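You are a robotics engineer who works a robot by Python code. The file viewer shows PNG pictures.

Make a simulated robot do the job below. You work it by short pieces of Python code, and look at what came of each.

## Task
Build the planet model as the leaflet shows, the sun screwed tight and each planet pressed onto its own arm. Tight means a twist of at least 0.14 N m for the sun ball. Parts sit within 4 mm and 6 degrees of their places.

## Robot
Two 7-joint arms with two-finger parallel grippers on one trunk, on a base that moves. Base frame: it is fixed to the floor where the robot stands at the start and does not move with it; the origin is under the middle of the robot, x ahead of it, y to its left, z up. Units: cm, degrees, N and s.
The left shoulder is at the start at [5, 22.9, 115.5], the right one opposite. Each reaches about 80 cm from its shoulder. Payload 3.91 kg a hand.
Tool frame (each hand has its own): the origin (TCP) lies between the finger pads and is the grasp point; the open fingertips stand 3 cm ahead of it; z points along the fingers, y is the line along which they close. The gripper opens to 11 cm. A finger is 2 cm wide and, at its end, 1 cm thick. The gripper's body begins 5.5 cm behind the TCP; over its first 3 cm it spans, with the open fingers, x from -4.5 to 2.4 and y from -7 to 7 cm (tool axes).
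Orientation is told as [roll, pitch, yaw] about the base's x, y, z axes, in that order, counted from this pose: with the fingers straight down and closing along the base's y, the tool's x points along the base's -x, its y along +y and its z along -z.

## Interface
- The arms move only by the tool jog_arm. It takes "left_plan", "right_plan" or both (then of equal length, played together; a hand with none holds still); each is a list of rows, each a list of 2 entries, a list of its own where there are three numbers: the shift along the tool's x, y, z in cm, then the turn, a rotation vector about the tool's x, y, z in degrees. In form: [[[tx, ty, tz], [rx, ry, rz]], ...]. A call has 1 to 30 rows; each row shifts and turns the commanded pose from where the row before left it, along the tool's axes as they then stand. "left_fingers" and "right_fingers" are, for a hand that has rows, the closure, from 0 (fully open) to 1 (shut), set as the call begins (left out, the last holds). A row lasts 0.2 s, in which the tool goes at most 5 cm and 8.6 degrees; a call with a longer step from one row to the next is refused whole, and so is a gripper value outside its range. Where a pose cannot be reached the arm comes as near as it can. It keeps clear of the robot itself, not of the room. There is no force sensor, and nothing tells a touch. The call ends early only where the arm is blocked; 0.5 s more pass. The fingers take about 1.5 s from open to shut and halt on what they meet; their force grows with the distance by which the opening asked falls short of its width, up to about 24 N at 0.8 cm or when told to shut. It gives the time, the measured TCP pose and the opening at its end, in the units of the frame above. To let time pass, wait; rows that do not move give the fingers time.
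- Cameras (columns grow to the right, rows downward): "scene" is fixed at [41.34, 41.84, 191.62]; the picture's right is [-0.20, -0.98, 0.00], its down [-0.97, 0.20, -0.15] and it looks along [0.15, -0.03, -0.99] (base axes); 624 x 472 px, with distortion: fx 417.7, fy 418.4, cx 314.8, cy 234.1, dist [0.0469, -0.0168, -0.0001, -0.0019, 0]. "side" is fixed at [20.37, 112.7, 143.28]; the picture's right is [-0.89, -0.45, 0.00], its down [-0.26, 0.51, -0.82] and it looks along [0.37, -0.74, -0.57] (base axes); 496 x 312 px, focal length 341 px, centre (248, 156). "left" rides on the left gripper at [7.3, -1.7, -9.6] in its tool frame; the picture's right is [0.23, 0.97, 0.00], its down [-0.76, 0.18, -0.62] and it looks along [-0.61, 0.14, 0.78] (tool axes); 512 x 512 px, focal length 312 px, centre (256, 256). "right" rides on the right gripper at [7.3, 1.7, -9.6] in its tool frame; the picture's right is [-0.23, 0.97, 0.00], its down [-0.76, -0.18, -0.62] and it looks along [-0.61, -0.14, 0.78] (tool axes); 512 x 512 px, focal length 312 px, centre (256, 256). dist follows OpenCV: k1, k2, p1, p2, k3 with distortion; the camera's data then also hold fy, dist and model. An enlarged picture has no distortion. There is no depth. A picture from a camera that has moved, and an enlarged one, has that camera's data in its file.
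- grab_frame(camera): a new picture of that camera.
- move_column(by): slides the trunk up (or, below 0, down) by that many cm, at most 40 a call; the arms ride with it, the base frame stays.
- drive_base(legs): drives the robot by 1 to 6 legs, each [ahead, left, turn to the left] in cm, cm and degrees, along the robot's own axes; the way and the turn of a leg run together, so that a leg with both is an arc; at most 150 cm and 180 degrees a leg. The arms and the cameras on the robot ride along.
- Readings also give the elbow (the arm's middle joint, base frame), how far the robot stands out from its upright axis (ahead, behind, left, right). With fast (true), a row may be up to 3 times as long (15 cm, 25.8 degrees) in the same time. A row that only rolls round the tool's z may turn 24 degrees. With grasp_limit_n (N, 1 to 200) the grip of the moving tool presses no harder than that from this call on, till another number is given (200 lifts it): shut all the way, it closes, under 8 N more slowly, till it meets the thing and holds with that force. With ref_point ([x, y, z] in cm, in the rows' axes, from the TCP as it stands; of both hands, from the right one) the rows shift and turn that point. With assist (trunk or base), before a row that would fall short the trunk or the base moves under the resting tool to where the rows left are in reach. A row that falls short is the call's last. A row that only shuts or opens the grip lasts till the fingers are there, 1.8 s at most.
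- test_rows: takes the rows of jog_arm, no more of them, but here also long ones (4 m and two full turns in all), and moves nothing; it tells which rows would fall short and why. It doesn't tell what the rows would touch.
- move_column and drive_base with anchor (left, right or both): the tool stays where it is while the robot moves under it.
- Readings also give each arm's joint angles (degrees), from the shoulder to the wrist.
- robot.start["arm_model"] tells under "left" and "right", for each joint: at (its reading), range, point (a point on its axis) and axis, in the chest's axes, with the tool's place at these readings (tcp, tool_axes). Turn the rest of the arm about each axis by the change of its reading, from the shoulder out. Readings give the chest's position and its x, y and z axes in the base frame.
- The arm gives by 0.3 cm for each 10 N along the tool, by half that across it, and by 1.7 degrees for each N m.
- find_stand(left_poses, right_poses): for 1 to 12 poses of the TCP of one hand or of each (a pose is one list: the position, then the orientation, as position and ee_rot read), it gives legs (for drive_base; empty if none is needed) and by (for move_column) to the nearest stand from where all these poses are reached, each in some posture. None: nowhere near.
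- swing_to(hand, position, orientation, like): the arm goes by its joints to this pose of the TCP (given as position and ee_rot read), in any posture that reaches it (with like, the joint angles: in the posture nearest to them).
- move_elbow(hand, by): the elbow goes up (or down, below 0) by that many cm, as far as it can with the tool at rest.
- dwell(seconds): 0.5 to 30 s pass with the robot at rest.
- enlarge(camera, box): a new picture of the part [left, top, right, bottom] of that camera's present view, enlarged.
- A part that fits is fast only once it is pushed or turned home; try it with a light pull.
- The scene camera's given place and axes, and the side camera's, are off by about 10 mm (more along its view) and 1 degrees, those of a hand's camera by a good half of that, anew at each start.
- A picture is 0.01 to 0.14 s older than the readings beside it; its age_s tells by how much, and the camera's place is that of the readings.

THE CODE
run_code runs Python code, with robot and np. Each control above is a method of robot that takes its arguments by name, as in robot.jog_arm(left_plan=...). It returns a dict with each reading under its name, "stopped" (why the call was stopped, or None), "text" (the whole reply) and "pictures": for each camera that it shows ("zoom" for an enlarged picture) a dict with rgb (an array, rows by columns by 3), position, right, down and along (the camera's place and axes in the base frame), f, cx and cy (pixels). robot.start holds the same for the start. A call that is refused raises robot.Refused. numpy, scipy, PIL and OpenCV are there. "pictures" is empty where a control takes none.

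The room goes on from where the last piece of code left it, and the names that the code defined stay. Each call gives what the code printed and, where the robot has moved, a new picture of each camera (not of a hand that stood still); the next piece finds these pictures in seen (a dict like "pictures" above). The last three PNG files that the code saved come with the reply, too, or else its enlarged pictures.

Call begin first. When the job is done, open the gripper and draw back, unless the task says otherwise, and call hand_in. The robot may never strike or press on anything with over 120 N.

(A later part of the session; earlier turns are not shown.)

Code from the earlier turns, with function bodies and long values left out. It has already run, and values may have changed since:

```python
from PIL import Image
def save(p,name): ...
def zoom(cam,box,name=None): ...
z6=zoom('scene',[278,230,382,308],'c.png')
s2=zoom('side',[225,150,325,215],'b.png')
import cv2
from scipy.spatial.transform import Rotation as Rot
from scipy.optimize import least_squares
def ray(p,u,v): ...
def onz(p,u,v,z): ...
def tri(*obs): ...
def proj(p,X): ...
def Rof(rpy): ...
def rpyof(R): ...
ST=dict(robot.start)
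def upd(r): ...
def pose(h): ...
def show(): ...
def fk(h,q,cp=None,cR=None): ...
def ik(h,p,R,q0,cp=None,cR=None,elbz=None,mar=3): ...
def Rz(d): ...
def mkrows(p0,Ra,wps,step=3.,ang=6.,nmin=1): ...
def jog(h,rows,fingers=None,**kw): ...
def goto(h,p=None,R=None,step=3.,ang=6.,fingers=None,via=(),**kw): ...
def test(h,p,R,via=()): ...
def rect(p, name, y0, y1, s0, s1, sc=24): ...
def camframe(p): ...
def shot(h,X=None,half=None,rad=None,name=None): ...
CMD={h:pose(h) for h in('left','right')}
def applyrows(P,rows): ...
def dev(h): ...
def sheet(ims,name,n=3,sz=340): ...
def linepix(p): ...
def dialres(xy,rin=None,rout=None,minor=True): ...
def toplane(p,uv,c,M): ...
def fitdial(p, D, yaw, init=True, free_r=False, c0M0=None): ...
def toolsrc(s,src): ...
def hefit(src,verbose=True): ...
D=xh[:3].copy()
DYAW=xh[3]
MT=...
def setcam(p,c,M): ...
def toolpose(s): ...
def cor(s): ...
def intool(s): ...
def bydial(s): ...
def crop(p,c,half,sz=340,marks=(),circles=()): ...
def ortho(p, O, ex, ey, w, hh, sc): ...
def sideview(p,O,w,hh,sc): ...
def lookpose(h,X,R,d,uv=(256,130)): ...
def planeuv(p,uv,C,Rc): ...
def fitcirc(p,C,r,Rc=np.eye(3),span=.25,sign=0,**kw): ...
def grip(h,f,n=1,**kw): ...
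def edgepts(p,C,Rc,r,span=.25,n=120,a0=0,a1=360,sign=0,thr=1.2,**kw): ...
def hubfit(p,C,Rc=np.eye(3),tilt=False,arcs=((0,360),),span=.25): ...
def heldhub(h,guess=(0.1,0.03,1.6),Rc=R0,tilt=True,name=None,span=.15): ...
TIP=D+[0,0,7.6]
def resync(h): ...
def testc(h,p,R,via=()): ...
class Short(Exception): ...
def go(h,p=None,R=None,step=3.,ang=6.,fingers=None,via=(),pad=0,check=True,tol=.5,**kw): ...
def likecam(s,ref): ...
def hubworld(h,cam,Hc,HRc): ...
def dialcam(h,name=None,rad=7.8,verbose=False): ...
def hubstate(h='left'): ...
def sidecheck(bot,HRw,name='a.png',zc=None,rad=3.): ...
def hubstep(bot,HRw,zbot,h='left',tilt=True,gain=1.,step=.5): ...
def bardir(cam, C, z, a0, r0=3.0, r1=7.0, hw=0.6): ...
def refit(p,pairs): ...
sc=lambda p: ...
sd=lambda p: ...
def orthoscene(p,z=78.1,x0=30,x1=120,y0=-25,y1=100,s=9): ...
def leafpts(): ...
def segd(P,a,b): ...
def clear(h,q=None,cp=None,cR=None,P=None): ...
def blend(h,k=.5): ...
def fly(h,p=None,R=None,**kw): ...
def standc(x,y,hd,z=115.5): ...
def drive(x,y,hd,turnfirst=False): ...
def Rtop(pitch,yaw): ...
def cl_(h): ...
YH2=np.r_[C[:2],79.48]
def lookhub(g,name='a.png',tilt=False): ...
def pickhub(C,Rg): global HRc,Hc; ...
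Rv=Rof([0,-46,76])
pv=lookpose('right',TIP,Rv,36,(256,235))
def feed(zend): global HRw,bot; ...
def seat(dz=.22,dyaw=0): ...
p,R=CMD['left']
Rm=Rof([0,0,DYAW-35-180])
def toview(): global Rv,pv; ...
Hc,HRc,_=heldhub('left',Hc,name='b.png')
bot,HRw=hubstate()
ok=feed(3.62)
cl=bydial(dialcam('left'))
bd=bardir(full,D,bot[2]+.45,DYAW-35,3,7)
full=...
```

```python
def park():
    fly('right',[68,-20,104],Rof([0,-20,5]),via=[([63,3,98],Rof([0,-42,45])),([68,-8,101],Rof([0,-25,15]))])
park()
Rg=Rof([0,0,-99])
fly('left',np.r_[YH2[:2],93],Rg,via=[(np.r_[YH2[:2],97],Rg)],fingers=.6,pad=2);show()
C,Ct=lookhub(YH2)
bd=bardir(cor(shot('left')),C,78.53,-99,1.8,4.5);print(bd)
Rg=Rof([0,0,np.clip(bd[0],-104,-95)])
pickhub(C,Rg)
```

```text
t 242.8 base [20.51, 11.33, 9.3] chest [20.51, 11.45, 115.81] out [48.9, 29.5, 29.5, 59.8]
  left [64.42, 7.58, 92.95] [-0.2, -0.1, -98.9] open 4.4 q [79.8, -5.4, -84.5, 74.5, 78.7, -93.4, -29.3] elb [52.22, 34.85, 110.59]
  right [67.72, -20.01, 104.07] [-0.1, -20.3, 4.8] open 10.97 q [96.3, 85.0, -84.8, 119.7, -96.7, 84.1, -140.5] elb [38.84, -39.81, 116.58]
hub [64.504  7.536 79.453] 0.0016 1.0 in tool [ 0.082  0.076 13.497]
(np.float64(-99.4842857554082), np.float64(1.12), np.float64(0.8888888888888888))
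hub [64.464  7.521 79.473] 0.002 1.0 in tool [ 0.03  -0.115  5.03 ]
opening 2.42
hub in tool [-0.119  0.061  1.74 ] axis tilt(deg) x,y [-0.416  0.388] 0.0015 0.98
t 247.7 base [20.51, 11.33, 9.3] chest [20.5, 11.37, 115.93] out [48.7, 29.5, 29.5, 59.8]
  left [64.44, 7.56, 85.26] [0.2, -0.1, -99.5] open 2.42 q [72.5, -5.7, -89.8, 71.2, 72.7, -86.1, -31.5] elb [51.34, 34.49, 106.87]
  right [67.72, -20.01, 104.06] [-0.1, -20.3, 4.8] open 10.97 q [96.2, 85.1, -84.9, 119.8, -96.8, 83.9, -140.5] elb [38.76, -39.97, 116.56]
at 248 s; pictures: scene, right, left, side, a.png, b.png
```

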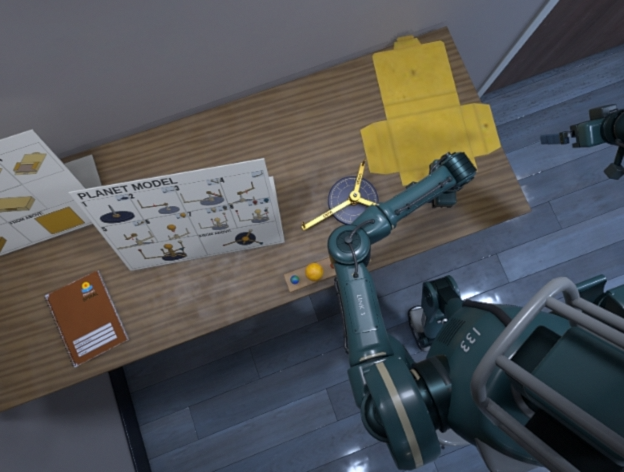

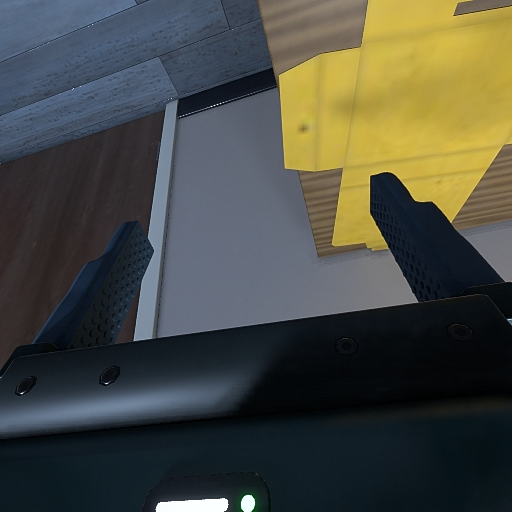

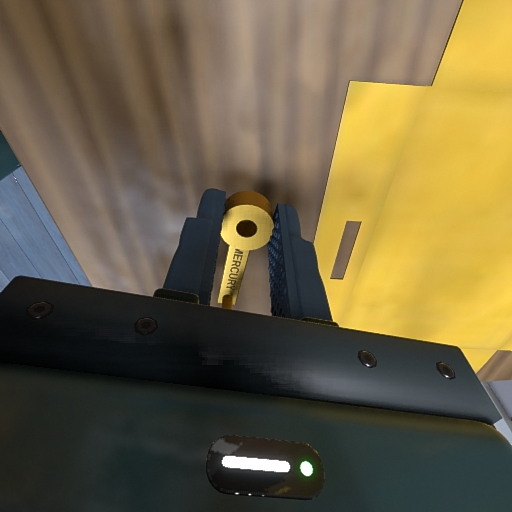

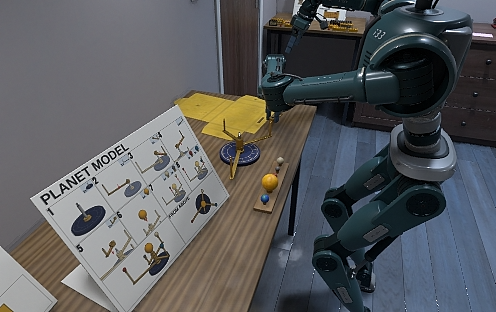

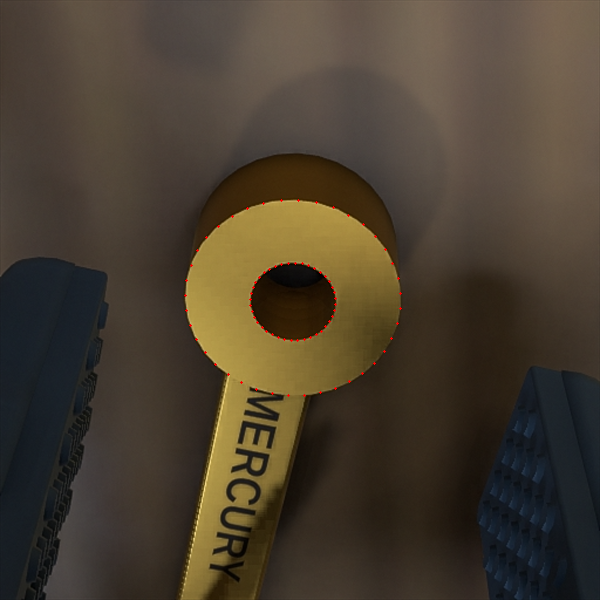

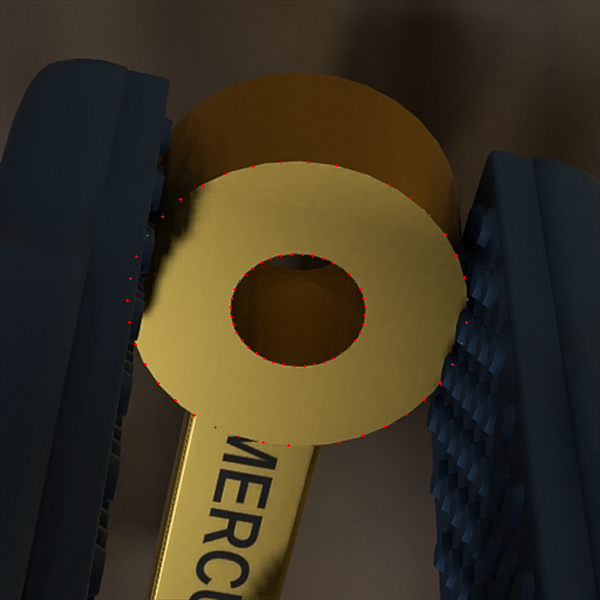

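```python
p,R=CMD['left'];Rm=Rof([0,0,DYAW+155])
fly('left',np.r_[D[:2],91.6],Rm,via=[(np.r_[p[:2],96],R),([66,18,96],Rof([0,0,-150])),(np.r_[D[:2],95.5],Rm)],step=2.5,pad=2);cl_('left')
toview()
Hc,HRc,_=heldhub('left',Hc)
bot,HRw=hubstate();sidecheck(bot,HRw,name='c.png')
ok=feed(5.06)
sidecheck(bot,HRw,name='b.png');heldhub('left',Hc);
```

```text
left clear {'upper': 20.4, 'fore': 15.0, 'wrist': 15.0, 'body': 13.4, 'cam': 18.2, 'wall': 34.1} q [80.3, 25.2, -85.9, 88.0, 81.2, -89.7, -142.3]
74 [58.864  6.948 91.741]
hub in tool [-0.135  0.066  1.767] axis tilt(deg) x,y [-0.252  0.438] 0.0034 0.93
hub bottom rel dial [-0.151  0.127  8.97 ] axis [-0.218 -0.314] yaw 164.93 dev [-0.053  0.034  0.144] dialcorr [ 0.059  0.039 -0.055]
hub bottom rel dial [0.013 0.019 7.884] axis [-0.269 -0.242] yaw 164.96 dev [ 0.034 -0.056  0.084] dialcorr [ 0.079  0.103 -0.03 ]
hub bottom rel dial [0.023 0.006 7.126] axis [-0.228 -0.256] yaw 164.92 dev [0.105 0.019 0.129] dialcorr [0.024 0.076 0.014]
hub bottom rel dial [-0.03   0.002  6.643] axis [-0.337 -0.297] yaw 164.96 dev [0.011 0.093 0.074] dialcorr [0.068 0.058 0.029]
hub bottom rel dial [0.011 0.008 6.164] axis [-0.37 -0.18] yaw 165.02 dev [-0.067  0.095  0.007] dialcorr [0.104 0.029 0.029]
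hub bottom rel dial [ 0.018 -0.009  5.672] axis [-0.391 -0.386] yaw 164.86 dev [-0.117  0.085  0.061] dialcorr [ 0.158 -0.03   0.033]
hub bottom rel dial [ 0.021 -0.     5.352] axis [-0.377 -0.374] yaw 164.87 dev [0.043 0.035 0.053] dialcorr [ 0.028  0.023 -0.025]
hub in tool [-0.121  0.062  1.746] axis tilt(deg) x,y [-0.522  0.441] 0.0035 0.92
at 261 s; pictures: scene, right, left, side, c.png, b.png
```

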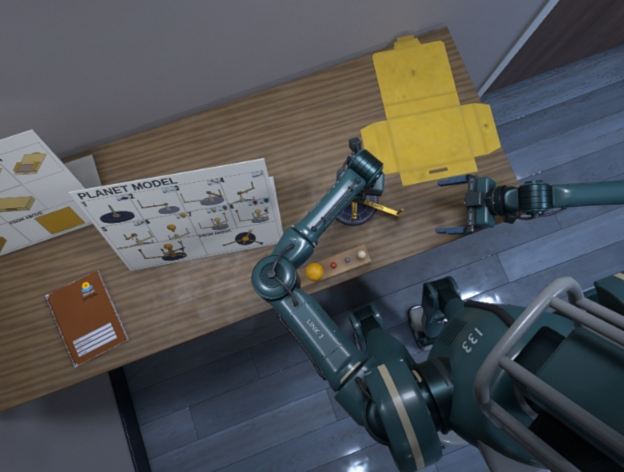

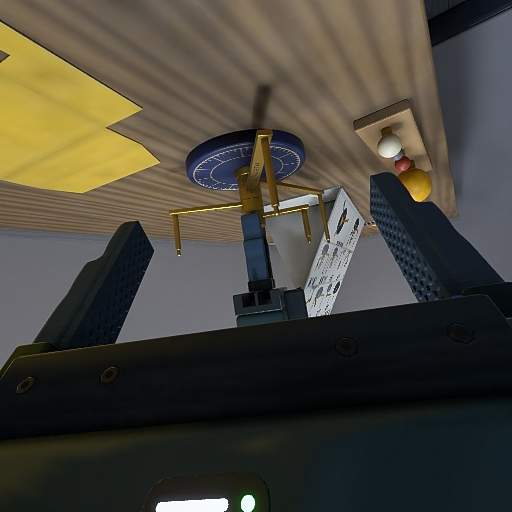

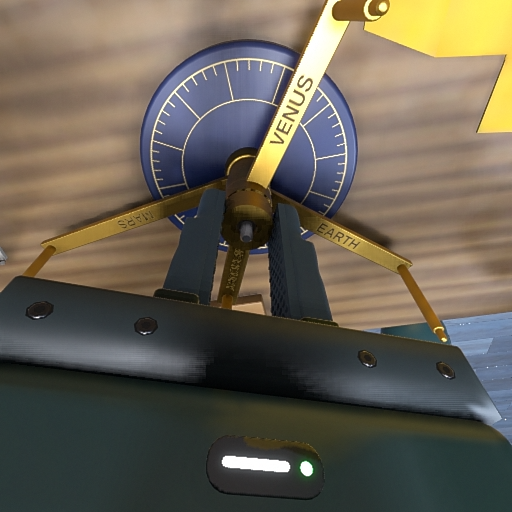

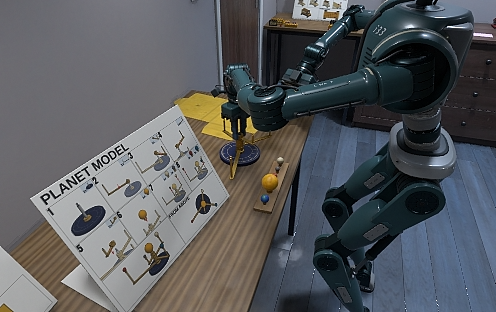

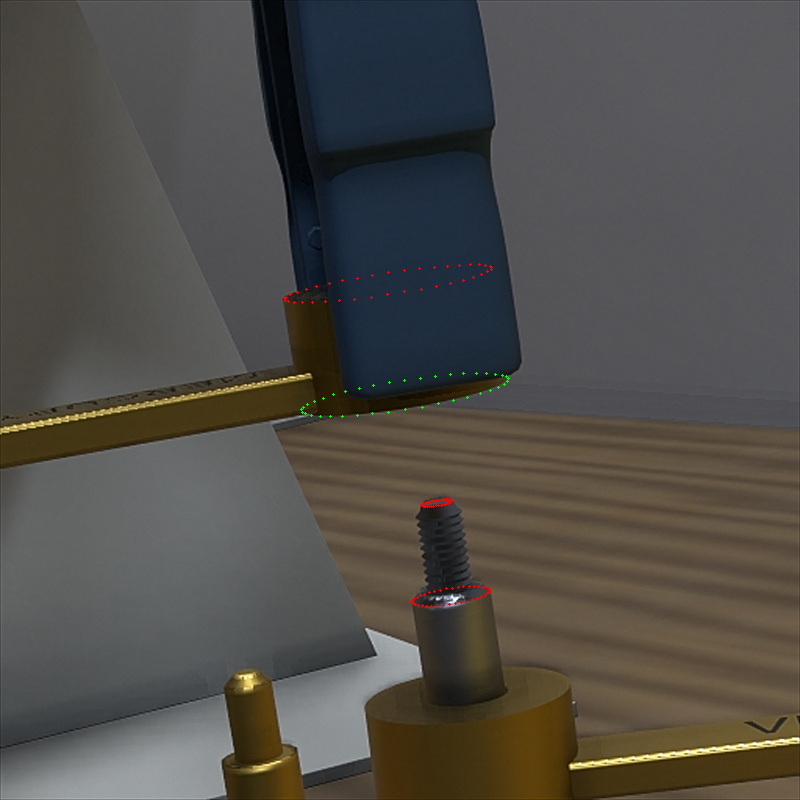

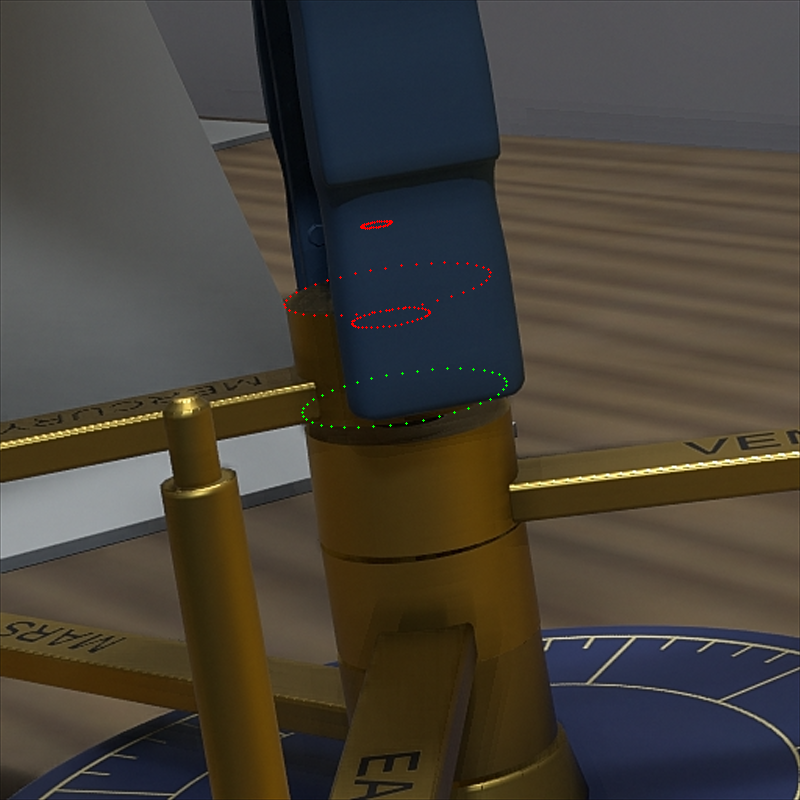

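```python
full=seat(bot[2]-D[2]-4.97,-.4)
def armangles(full):
    return [tuple(np.round(bardir(full,D,D[2]+z,a,r0,r1),2)) for z,a,r0,r1 in((1.25,109.5,4,9),(2.65,-120.5,4,10),(4.1,-25.5,3,7.5),(5.5,164.5,3.2,5))]
print(armangles(full))
Image.fromarray(ortho(full,D+[0,0,5.5],[0,-1,0],[1,0,0],24,24,35)).save('b.png')
```

```text
hub bottom rel dial [ 0.021 -0.011  5.017] axis [-0.308 -0.3  ] yaw 164.39 dev [ 0.073 -0.015 -0.005] dialcorr [0.064 0.074 0.086]
left dial fit 0.85 0.035 corr [ 0.035 -0.06  -0.091  0.168  0.077  0.007]
numpy/_core/fromnumeric.py:3860: RuntimeWarning: Mean of empty slice.
  return _methods._mean(a, axis=axis, dtype=dtype,
numpy/_core/_methods.py:144: RuntimeWarning: invalid value encountered in scalar divide
  ret = ret.dtype.type(ret / rcount)
[(np.float64(108.58), np.float64(1.2), np.float64(1.0)), (np.float64(-120.62), np.float64(1.18), np.float64(1.0)), (np.float64(-26.09), np.float64(1.24), np.float64(1.0)), (np.float64(nan), np.float64(0.71), np.float64(0.0))]
at 265 s; pictures: scene, left, side, a.png, b.png
```

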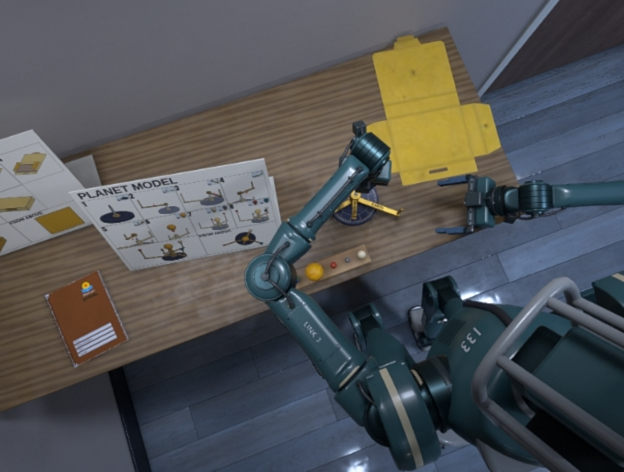

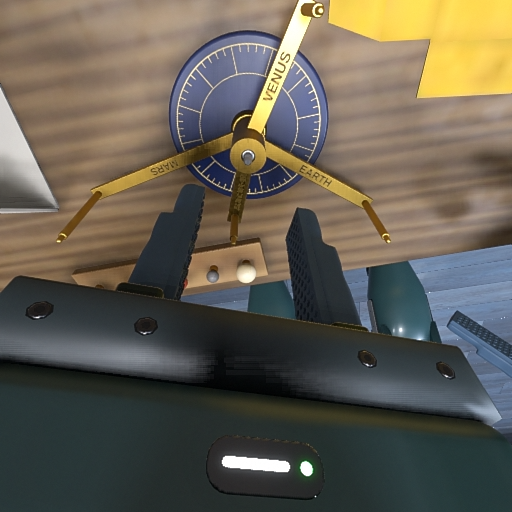

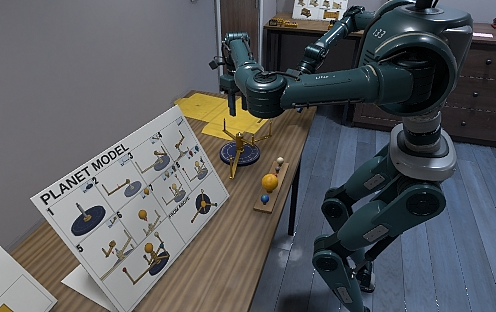

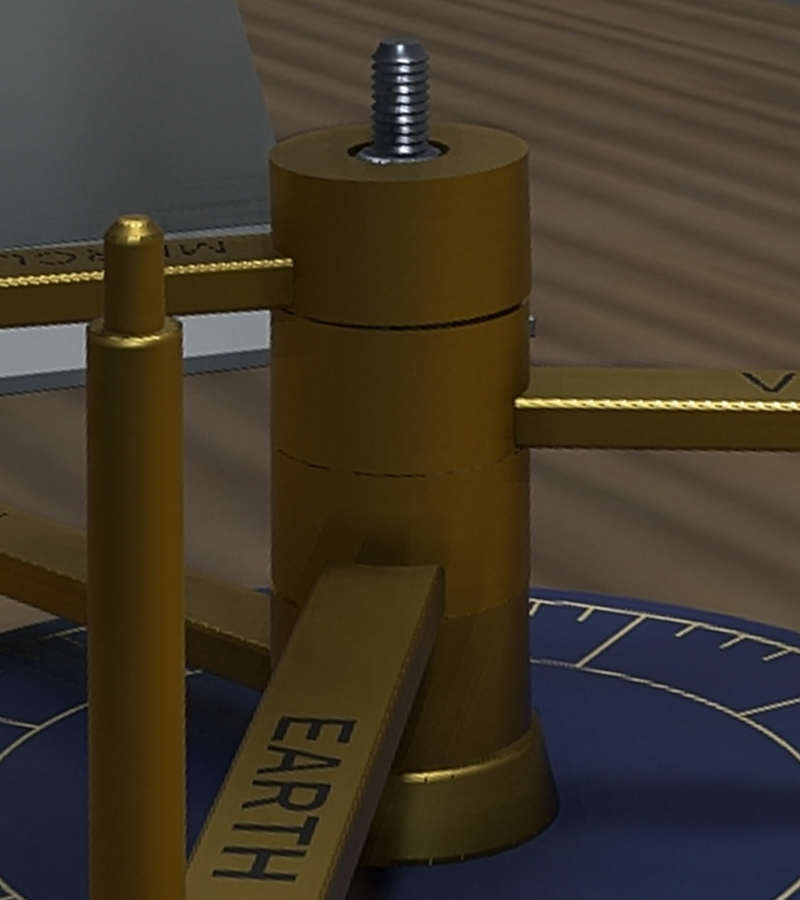

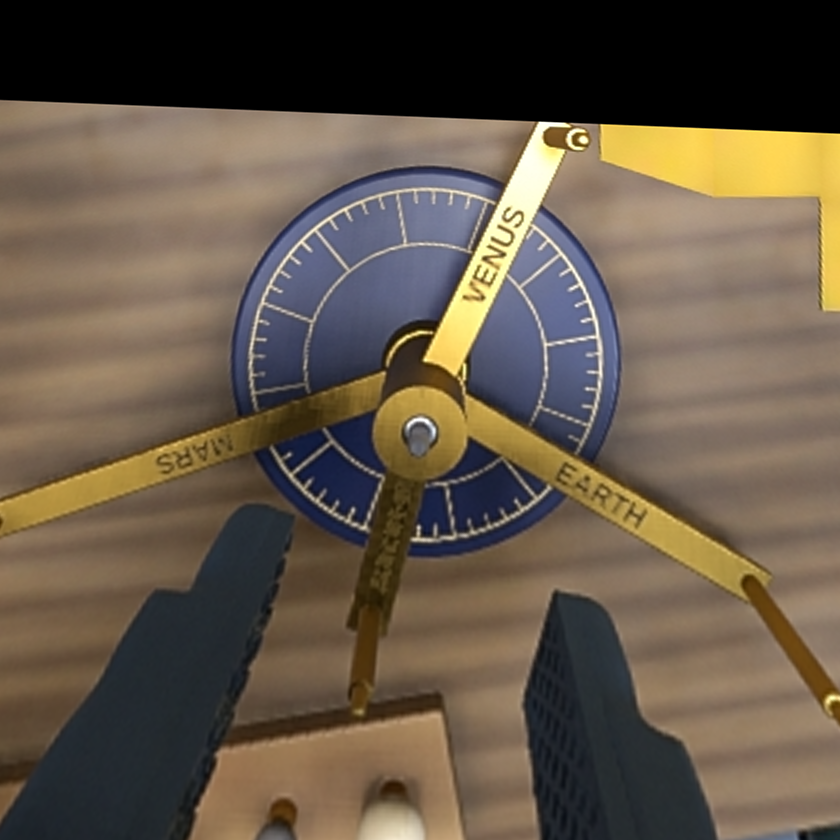

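```python
def silpts(p,C,r,span,arcs=((0,360),),n=120):
    v=np.array(C)-p['position'];d=np.linalg.norm(v);v/=d
    ex=p['right']-v*(v@p['right']);ex/=np.linalg.norm(ex);ey=np.cross(v,ex);Rc=np.c_[ex,ey,v]
    rr=r*d/np.sqrt(d*d-r*r)
    return np.vstack([edgepts(p,C,Rc,rr,span,a0=a,a1=b,n=max(8,int(n*(b-a)/360))) for a,b in arcs])
def raydist(p,uv,C):
    d=np.array(p['along'])+((uv[:,0]-p['cx'])/p['f'])[:,None]*p['right']+((uv[:,1]-p['cy'])/p['f'])[:,None]*p['down'];d/=np.linalg.norm(d,axis=1)[:,None]
    return np.linalg.norm(np.cross(d,np.array(C)-p['position']),axis=1)
def spherefit(ps,C,r,fixr=False,span=.35,arcs=((0,360),)):
    C=np.array(C,float)
    for sp in(span,span/2,.08,.05):
        U=[silpts(p,C,r,sp,arcs) for p in ps]
        s=least_squares(lambda x:np.r_[np.concatenate([raydist(p,u,x[:3])-(r if fixr else x[3]) for p,u in zip(ps,U)]),(x[3]-r)*1e-3],np.r_[C,r],loss='cauchy',f_scale=sp/6)
        C=s.x[:3];r=r if fixr else s.x[3]
    return C,r,np.median(abs(s.fun)),(abs(s.fun)<.02).mean()
def drawsph(p,C,r,sz=340):
    v=np.array(C)-p['position'];d=np.linalg.norm(v);v/=d;ex=p['right']-v*(v@p['right']);ex/=np.linalg.norm(ex)
    return crop(p,(256,256),256,sz,circles=[(C,r*d/np.sqrt(d*d-r*r),np.c_[ex,np.cross(v,ex),v])])
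B={}
for n,(uv,uv2,r) in dict(earth=((100,299),(199,233),1.2),sun=((217,252),(224,155),2.35),mars=((333,212),None,.9),mercury=((416,181),(260,91),.75),venus=((501,149),(274,52),1.15)).items():
    X=tri((sc(z6),*uv),(sd(s2),*uv2))[0] if uv2 else onz(sc(z6),*uv,81.3)
    B[n]=[X,r];print(n,X)
fly('left',[56,38,96],Rof([0,0,-160]),fingers=0,pad=2)
VA={n:cor(shot('left',B[n][0],rad=B[n][1]+1.2)) for n in B};fa=shot('left',name='b.png')
fly('left',[51,38,95],Rof([0,0,-80.5]),pad=2)
VB={n:cor(shot('left',B[n][0],rad=B[n][1]+1.2)) for n in B}
sheet([VA[n]['rgb'] for n in B]+[VB[n]['rgb'] for n in B],'a.png',5,280);show()
```

```text
earth [49.13  47.65  80.934]
sun [50.073 42.192 82.394]
mars [50.812 36.758 81.3  ]
mercury [51.652 32.833 80.483]
venus [52.328 28.86  80.868]
t 270.0 base [20.52, 11.33, 9.3] chest [20.54, 11.38, 115.3] out [44.2, 29.5, 54.8, 56.1]
  left [50.99, 38.1, 95.25] [0.3, 0.1, -80.3] open 11.01 q [77.0, 59.4, -78.0, 129.8, 85.1, -94.8, -20.1] elb [34.0, 63.26, 111.68]
  right [58.88, 6.82, 91.79] [-0.1, -46.1, 74.2] open 10.97 q [75.8, 64.9, -98.2, 132.8, -116.8, 33.2, -169.6] elb [47.77, -34.91, 111.41]
at 270 s; pictures: scene, left, side, b.png, a.png
```

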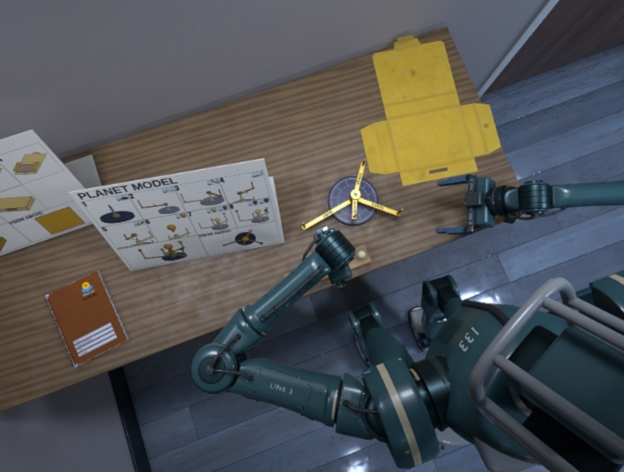

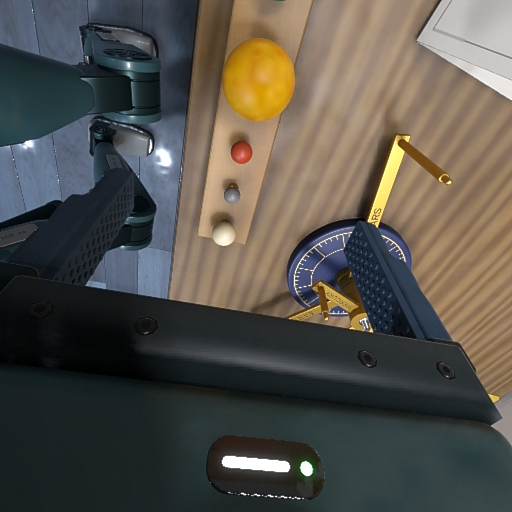

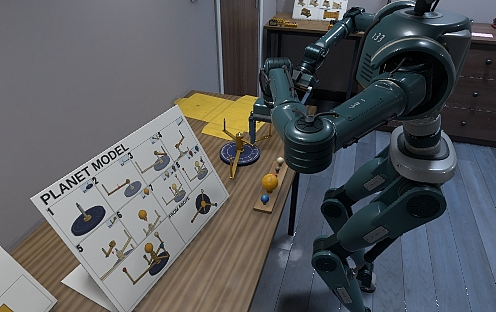

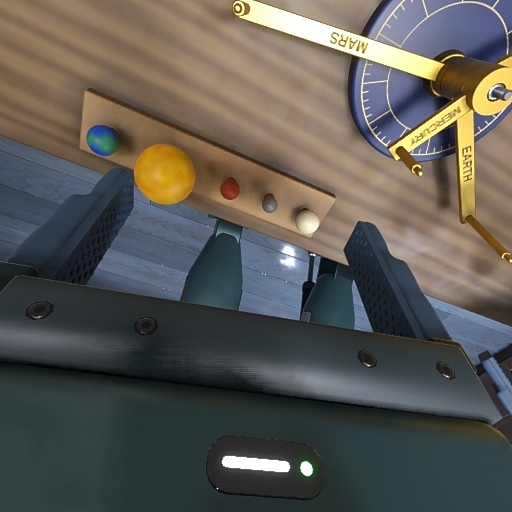

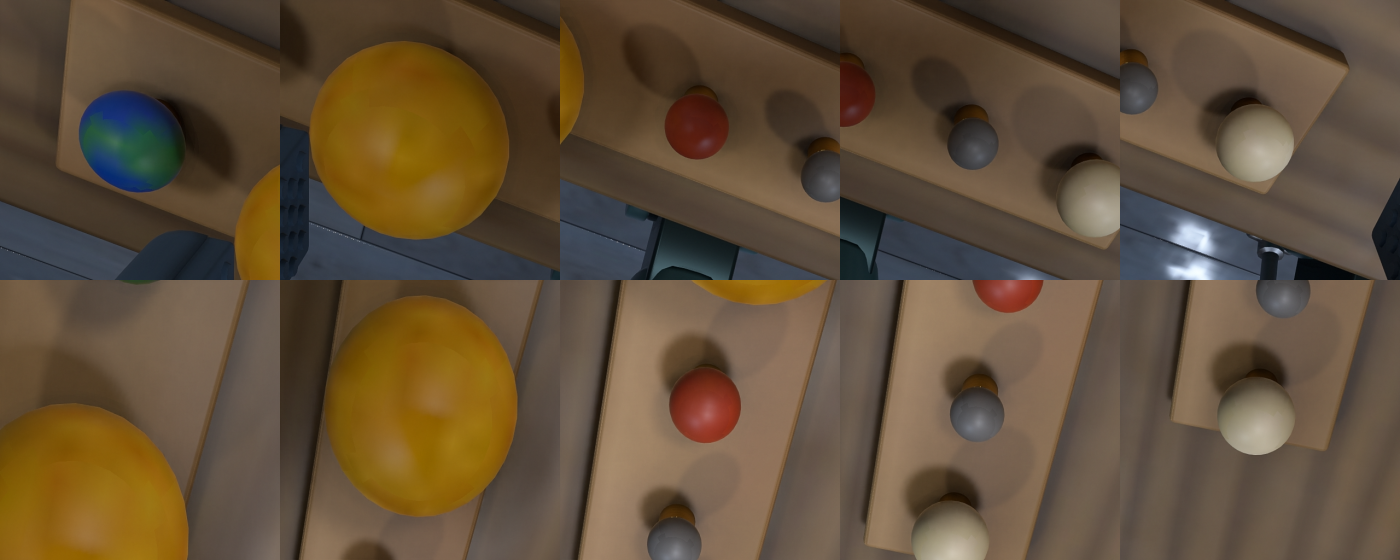

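```python
k=512/280
cent=dict(earth=((132,142),None),sun=((129,140),(141,126)),mars=((137,126),(145,125)),mercury=((133,145),(137,135)),venus=((135,144),(136,136)))
ims=[]
for n,(a,b) in cent.items():
    if b is None: continue
    X,e=tri((VA[n],a[0]*k,a[1]*k),(VB[n],b[0]*k,b[1]*k))
    C,r,m,fr=spherefit([VA[n],VB[n]],X,B[n][1],span=.3);print(n,X,e,C,round(r,3),round(m,4),fr);B[n]=[C,r]
    print('   single',spherefit([VA[n]],C,r,True,.1)[0],spherefit([VB[n]],C,r,True,.1)[0])
    ims+=[drawsph(VA[n],C,r),drawsph(VB[n],C,r)]
sheet(ims,'a.png',4,300)
vr=cor(shot('right',B['venus'][0],rad=5));Image.fromarray(sideview(vr,B['venus'][0],8,8,100)).save('b.png')
zoom('side',[245,160,305,215],'c.png');
```

```text
sun [49.911 42.454 82.4  ] [0.019 0.019] [49.958 42.349 82.541] 2.399 0.0089 0.9045643153526971
   single [49.948 42.339 82.526] [49.964 42.363 82.527]
mars [50.857 36.896 80.654] [0.004 0.004] [50.864 36.901 80.719] 0.894 0.0045 0.9336099585062241
   single [50.837 36.886 80.672] [50.857 36.923 80.765]
mercury [51.513 32.933 80.621] [0.008 0.008] [51.521 32.937 80.58 ] 0.748 0.0021 0.979253112033195
   single [51.508 32.926 80.552] [51.517 32.952 80.607]
venus [52.167 28.952 80.932] [0.006 0.006] [52.177 28.972 80.932] 1.152 0.0046 0.950207468879668
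   single [52.173 28.969 80.916] [52.171 28.989 80.966]
at 270 s; pictures: a.png, b.png, c.png
```

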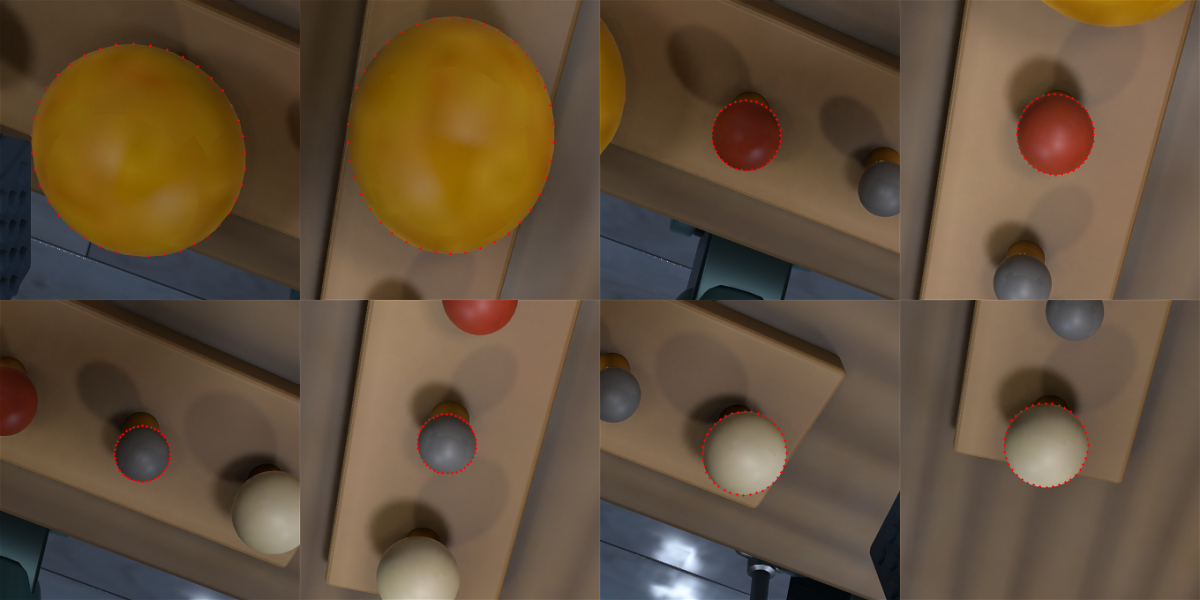

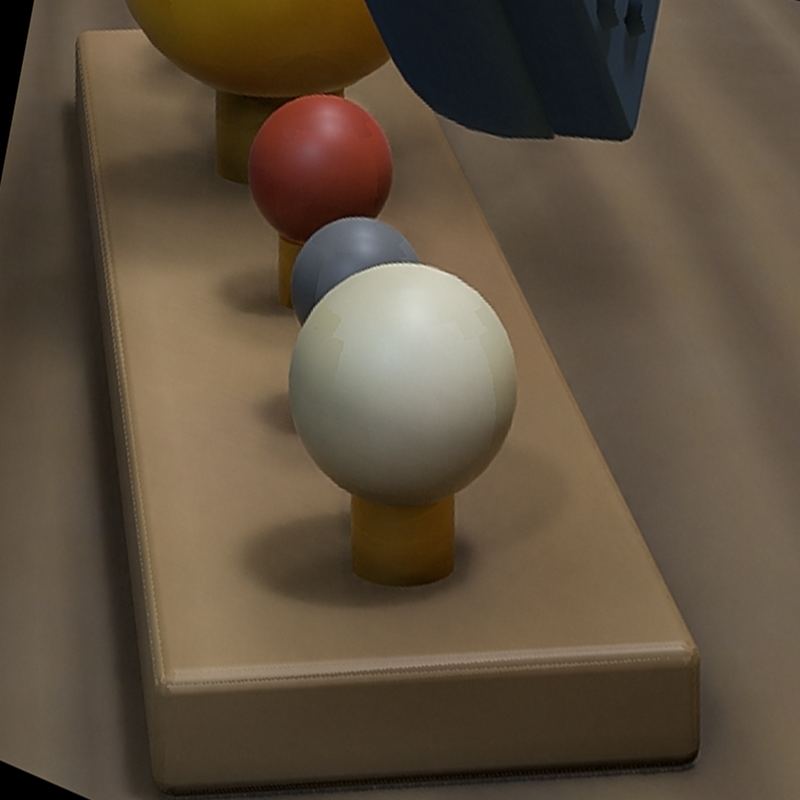

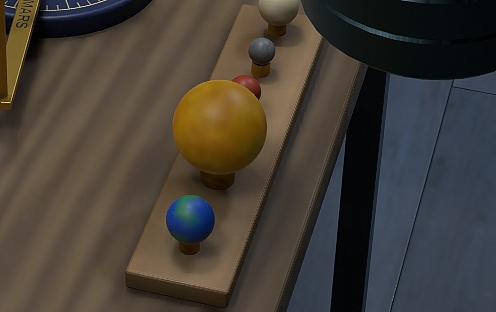

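```python
def lookball(n,g=None,name='a.png',span=.25,arcs=((0,360),)):
    g=B[n][0] if g is None else g;r=B[n][1]
    s=shot('left',g,rad=r+1.2);c=cor(s);C,_,m,fr=spherefit([c],g,r,True,span,arcs);tp=toolpose(s);Ct=tp[1].T@(C-tp[0])
    print(n,C,round(m,4),round(fr,2),'in tool',Ct)
    if name: Image.fromarray(drawsph(c,C,r,500)).save(name)
    return C,Ct
def heldball(n,g,name='b.png',span=.2,arcs=((-145,-30),(50,150)),h='left'):
    r=B[n][1];t,M=MT[h];gf=robot.grab_frame(camera=h)['pictures'][h]
    c=np.round(proj(setcam(gf,t,M),g)).astype(int);hw=int(max(44,(r+.7)*311.5/14))
    it=intool(dict(zoom(h,[int(c[0]-hw),int(c[1]-hw),int(c[0]+hw),int(c[1]+hw)]),hand=h))
    C,_,m,fr=spherefit([it],g,r,True,span,arcs);print(n,'held in tool',C,round(m,4),round(fr,2))
    if name: Image.fromarray(drawsph(it,C,r,600)).save(name)
    return C,it
B['sun'][1]=2.4
Rg=Rof([0,0,-80.5]);S=B['sun'][0]
fly('left',S+[0,0,7.5],Rg,fingers=.4,step=2,pad=2)
C,Ct=lookball('sun')
d=Ct-np.array([-.05,.06,1.5]);assert abs(d[:2]).max()<.6
p,R=CMD['left'];go('left',p+R@d,R,step=1.2,pad=2)
C,Ct=lookball('sun',name=None,arcs=((-145,-30),(50,150)))
grip('left',1.,2);print(ST['left_opening'])
Sc,_=heldball('sun',Ct,name=None)
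p,R=CMD['left'];go('left',p+[0,0,1.5],R,step=.3,pad=2);print(dev('left'))
Sc,_=heldball('sun',Sc);zoom('side',[245,160,305,215],'c.png');
```

```text
sun [50.014 42.318 82.474] 0.0051 0.94 in tool [-0.028  0.077  7.446]
sun [49.98  42.318 82.56 ] 0.0045 0.94 in tool [-0.026  0.111  1.388]
4.65
sun held in tool [-0.027  0.068  1.412] 0.0044 0.97
(array([-0.09 , -0.093,  0.015]), array([ 0.103,  0.091, -0.06 ]))
sun held in tool [-0.038  0.072  1.423] 0.0037 0.99
at 275 s; pictures: scene, left, side, a.png, b.png, c.png
```

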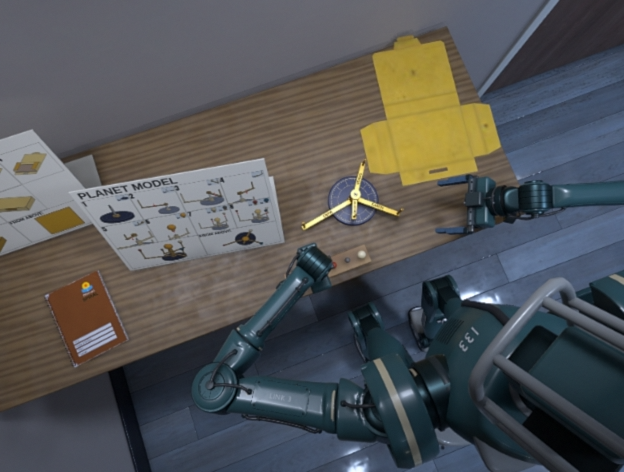

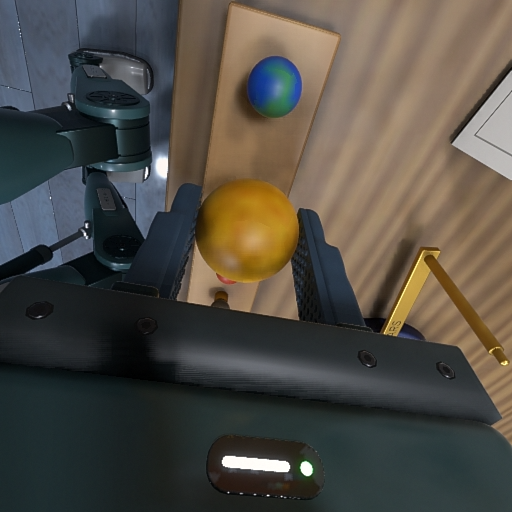

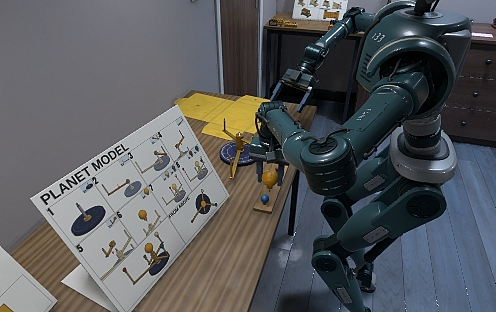

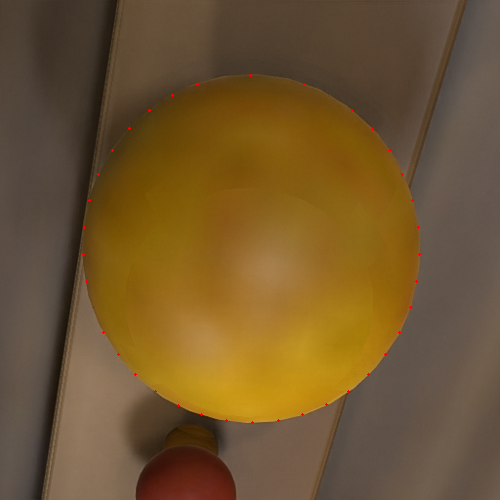

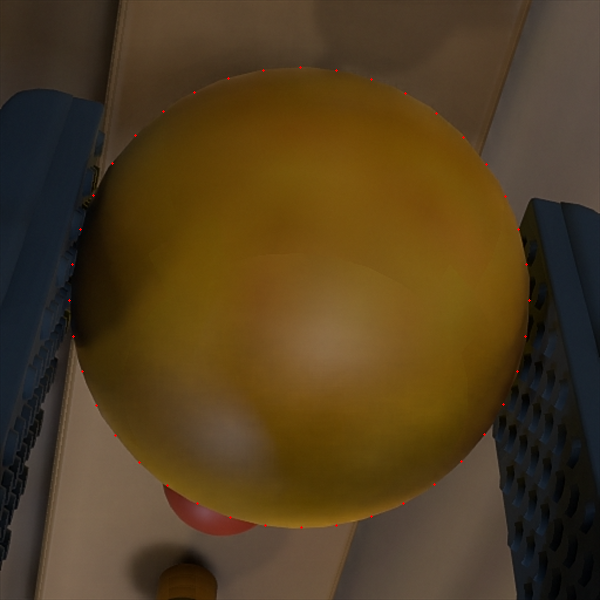

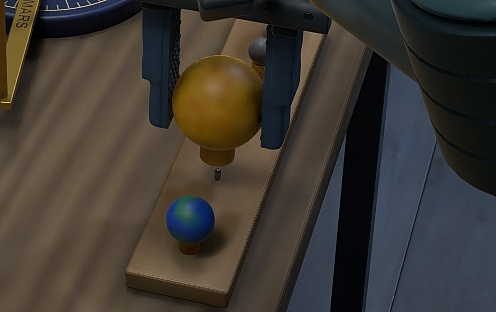

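```python
ve=cor(shot('left',B['earth'][0],rad=2.5))
X,e=tri((VA['earth'],132*k,142*k),(cor(shot('left')),274,86));print(X,e)
C,r,m,fr=spherefit([VA['earth'],ve],X,1.2,span=.3);print(C,r,m,fr);B['earth']=[C,r]
p,R=CMD['left']
fly('left',np.r_[D[:2],93.4],Rof([0,0,-16]),via=[(np.r_[p[:2],96.5],R),(np.r_[D[:2],96.5],Rof([0,0,-16]))],step=2.5,pad=2)
def toolbydial(h='left'):
    s=dialcam(h);cam=bydial(s);t,M=MT[h];c,Mw=camframe(cam);Rt=Mw@M.T;return c-Rt@t,Rt,s
def sunview(name,zc=9.5,sz=8):
    pt,Rt,sl=toolbydial();Sw=pt+Rt@Sc;print('sun rel dial',Sw-D,'tool',rpyof(Rt),'dialcorr',sl['corr'])
    cr=bydial(dialcam('right'));v=likecam(shot('right',D+[0,0,zc],rad=4.5),cr)
    im=sideview(v,D+[0,0,zc],sz,sz,100);cv2.line(im,(sz*50,0),(sz*50,sz*100),(255,0,0),1)
    d=D-v['position'];d[2]=0;d/=np.linalg.norm(d);ex=np.cross(d,[0,0,1]);cv2.circle(im,(int(sz*50+100*(Sw-D)@ex),int(sz*50-100*(Sw[2]-D[2]-zc))),240,(0,255,0),1)
    if name: Image.fromarray(im).save(name)
    return Sw,Rt,im
Sw,Rt,i1=sunview('a.png',10.5)
fly('left',None,Rof([0,0,74]),pad=2)
Sw,Rt,i2=sunview('b.png',10.5);show()
```

```text
[48.962 47.86  80.842] [0.014 0.014]
[49.015 47.803 80.913] 1.2007734708850266 0.003269247405465192 0.970954356846473
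sun rel dial [ 0.144 -0.103 12.48 ] tool [  0.065  -0.053 -15.743] dialcorr [-0.051 -0.076  0.033 -0.042 -0.197  0.168]
sun rel dial [ 0.178  0.318 12.464] tool [-0.178  1.721 74.645] dialcorr [ 0.134 -0.086  0.059 -1.482  0.355  0.436]
t 283.0 base [20.51, 11.33, 9.3] chest [20.49, 11.56, 115.58] out [55.4, 29.5, 40.4, 56.1]
  left [67.68, 27.86, 93.29] [0.1, 0.2, 74.2] open 4.65 q [75.2, 23.7, -75.0, 87.7, 76.2, -98.1, 126.1] elb [47.83, 50.03, 108.63]
  right [58.88, 6.82, 91.8] [-0.2, -46.1, 74.2] open 10.97 q [75.5, 64.8, -98.3, 132.6, -117.2, 33.0, -169.6] elb [47.84, -34.91, 111.68]
at 283 s; pictures: scene, left, side, a.png, b.png
```

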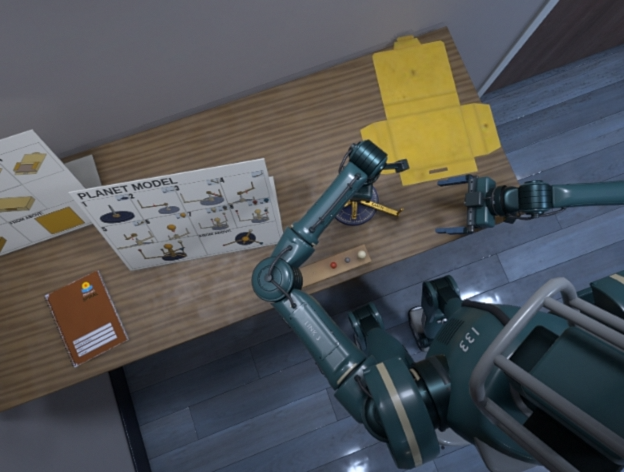

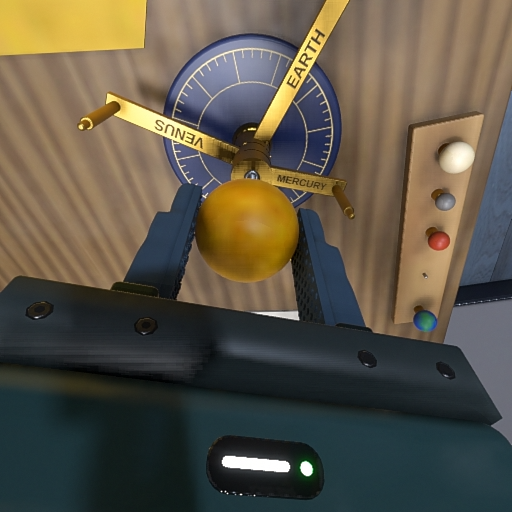

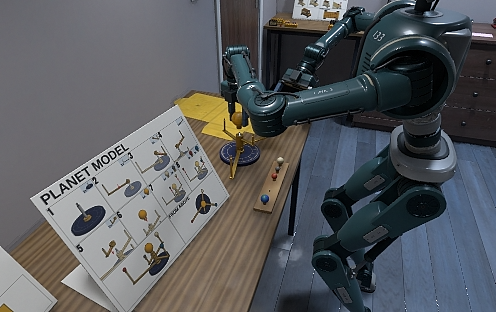

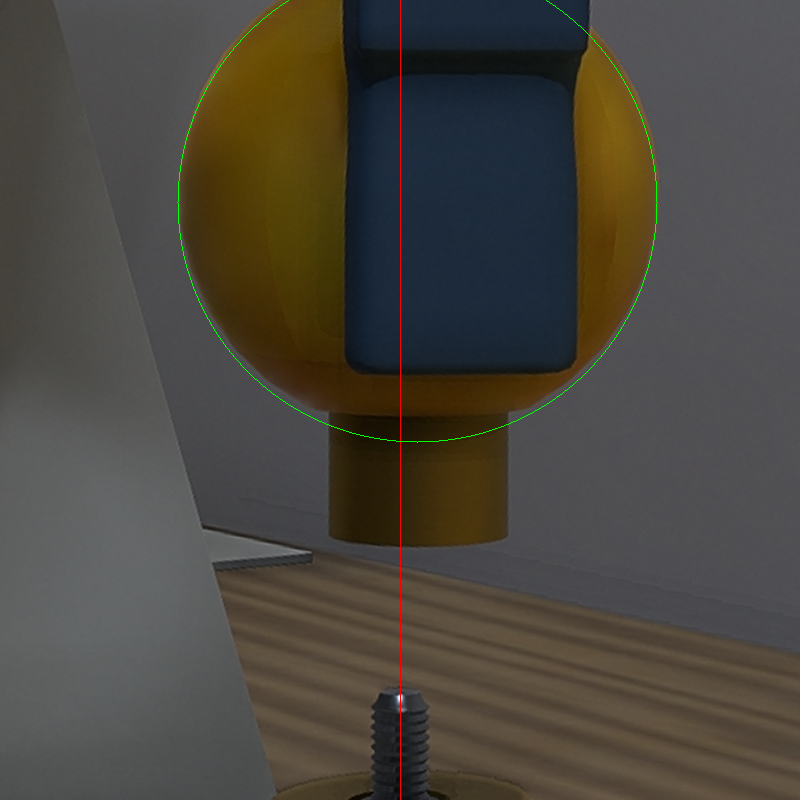

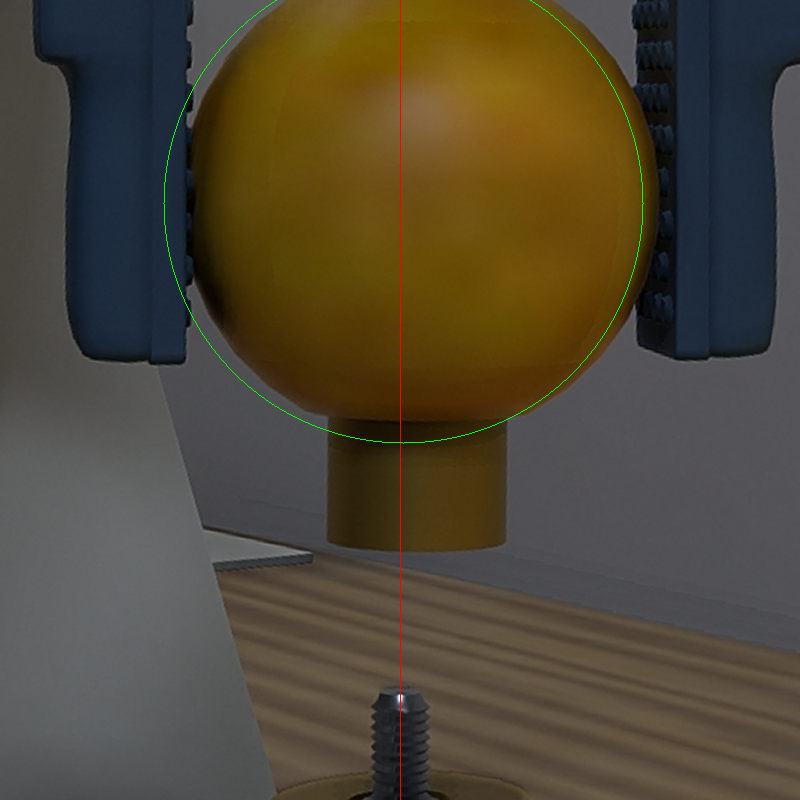

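```python
s=dialcam('left',verbose=True);uv,w=linepix(s);im=s['rgb'].copy();cam=bydial(s)
res=dialres(toplane(s,uv,*s['cm']));
for (u,v),r in zip(uv,res): im[int(v),int(u)]=(0,255,0) if abs(r)<.09 else (255,0,0)
Image.fromarray(np.hstack([s['rgb'],im])).save('a.png');print(len(uv))
```

```text
left dial fit 0.85 0.033 corr [ 0.133 -0.087  0.062 -1.683  0.33   0.411]
2299
at 283 s; pictures: a.png
```

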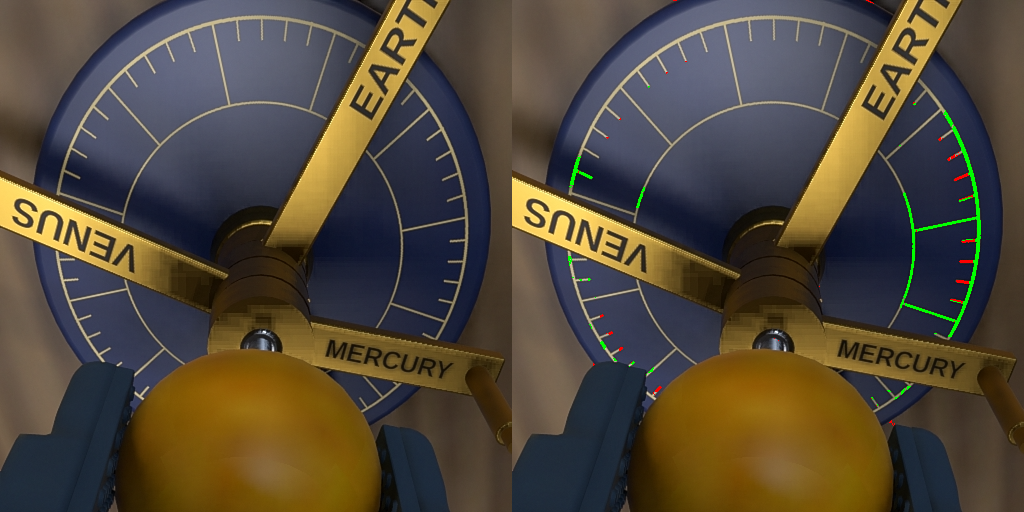

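```python
def linepix(p):
    im=cv2.GaussianBlur(p['rgb'].astype('f4'),(0,0),.6); r=im[...,0]*.6+im[...,1]*.4
    k=cv2.getStructuringElement(cv2.MORPH_ELLIPSE,(9,9))
    op=cv2.morphologyEx(im,cv2.MORPH_OPEN,k)
    th=r-op[...,0]*.6-op[...,1]*.4; thb=im[...,2]-op[...,2]
    blue=(op[...,2]>op[...,0]*1.04+1)&(op[...,2]>op[...,1]*1.02)
    mx=cv2.dilate(th,np.ones((5,5),'u1'))
    m=(th>10)&(th>.6*mx)&blue&(th>thb*1.3)
    v,u=np.nonzero(m); return np.c_[u+.5,v+.5],th[m]/mx[m]
def fitdial(p,D,yaw,init=False,c0M0=None,prior=.15):
    c0,M0=camframe(p) if c0M0 is None else c0M0
    c0=Rz(-yaw)@(c0-D);M0=Rz(-yaw)@M0
    uv,w=linepix(p);r=np.hypot(*toplane(p,uv,c0,M0).T);ok=(r>3.6)&(r<6.8);uv,w=uv[ok],w[ok]
    if len(uv)>5000: i=np.random.RandomState(0).choice(len(uv),5000,replace=False);uv,w=uv[i],w[i]
    def cam(x):
        Q=Rot.from_rotvec(np.radians(x[3:6])).as_matrix(); return Q@c0+x[:3],Q@M0
    x=np.zeros(6)
    for fs,mi in((.3,False),(.1,False),(.04,True)):
        x=least_squares(lambda x:np.r_[dialres(toplane(p,uv,*cam(x)),minor=mi),np.repeat(x[3:5]*.1,20)],x,loss='cauchy',f_scale=fs).x
    res=dialres(toplane(p,uv,*cam(x))); ok=abs(res)<.08
    ww=np.sqrt(w[ok]/w[ok].mean())
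    x=least_squares(lambda y:np.r_[ww*dialres(toplane(p,uv[ok],*cam(y))),y[3:5]*prior],x).x
    res=dialres(toplane(p,uv,*cam(x)))
    return cam(x),ok.mean(),res[ok].std(),x
s=dialcam('left',verbose=True);uv,w=linepix(s);im=s['rgb'].copy()
res=dialres(toplane(s,uv,*s['cm']));
for (u,v),r in zip(uv,res): im[int(v),int(u)]=(0,255,0) if abs(r)<.08 else (255,0,0)
s2_=dialcam('right',verbose=True);uv,w=linepix(s2_);im2=s2_['rgb'].copy()
res=dialres(toplane(s2_,uv,*s2_['cm']));
for (u,v),r in zip(uv,res): im2[int(v),int(u)]=(0,255,0) if abs(r)<.08 else (255,0,0)
Image.fromarray(np.hstack([im,im2])).resize((1536,768)).save('a.png')
Sw,Rt,i2=sunview('b.png',10.5)
```

```text
left dial fit 0.85 0.024 corr [ 0.129 -0.121  0.033 -0.111  0.236  0.167]
right dial fit 0.86 0.025 corr [-0.015  0.049 -0.012  0.031 -0.074  0.028]
sun rel dial [ 0.202 -0.012 12.445] tool [ 0.282  0.437 74.391] dialcorr [ 0.129 -0.121  0.034 -0.124  0.229  0.175]
at 283 s; pictures: a.png, b.png
```

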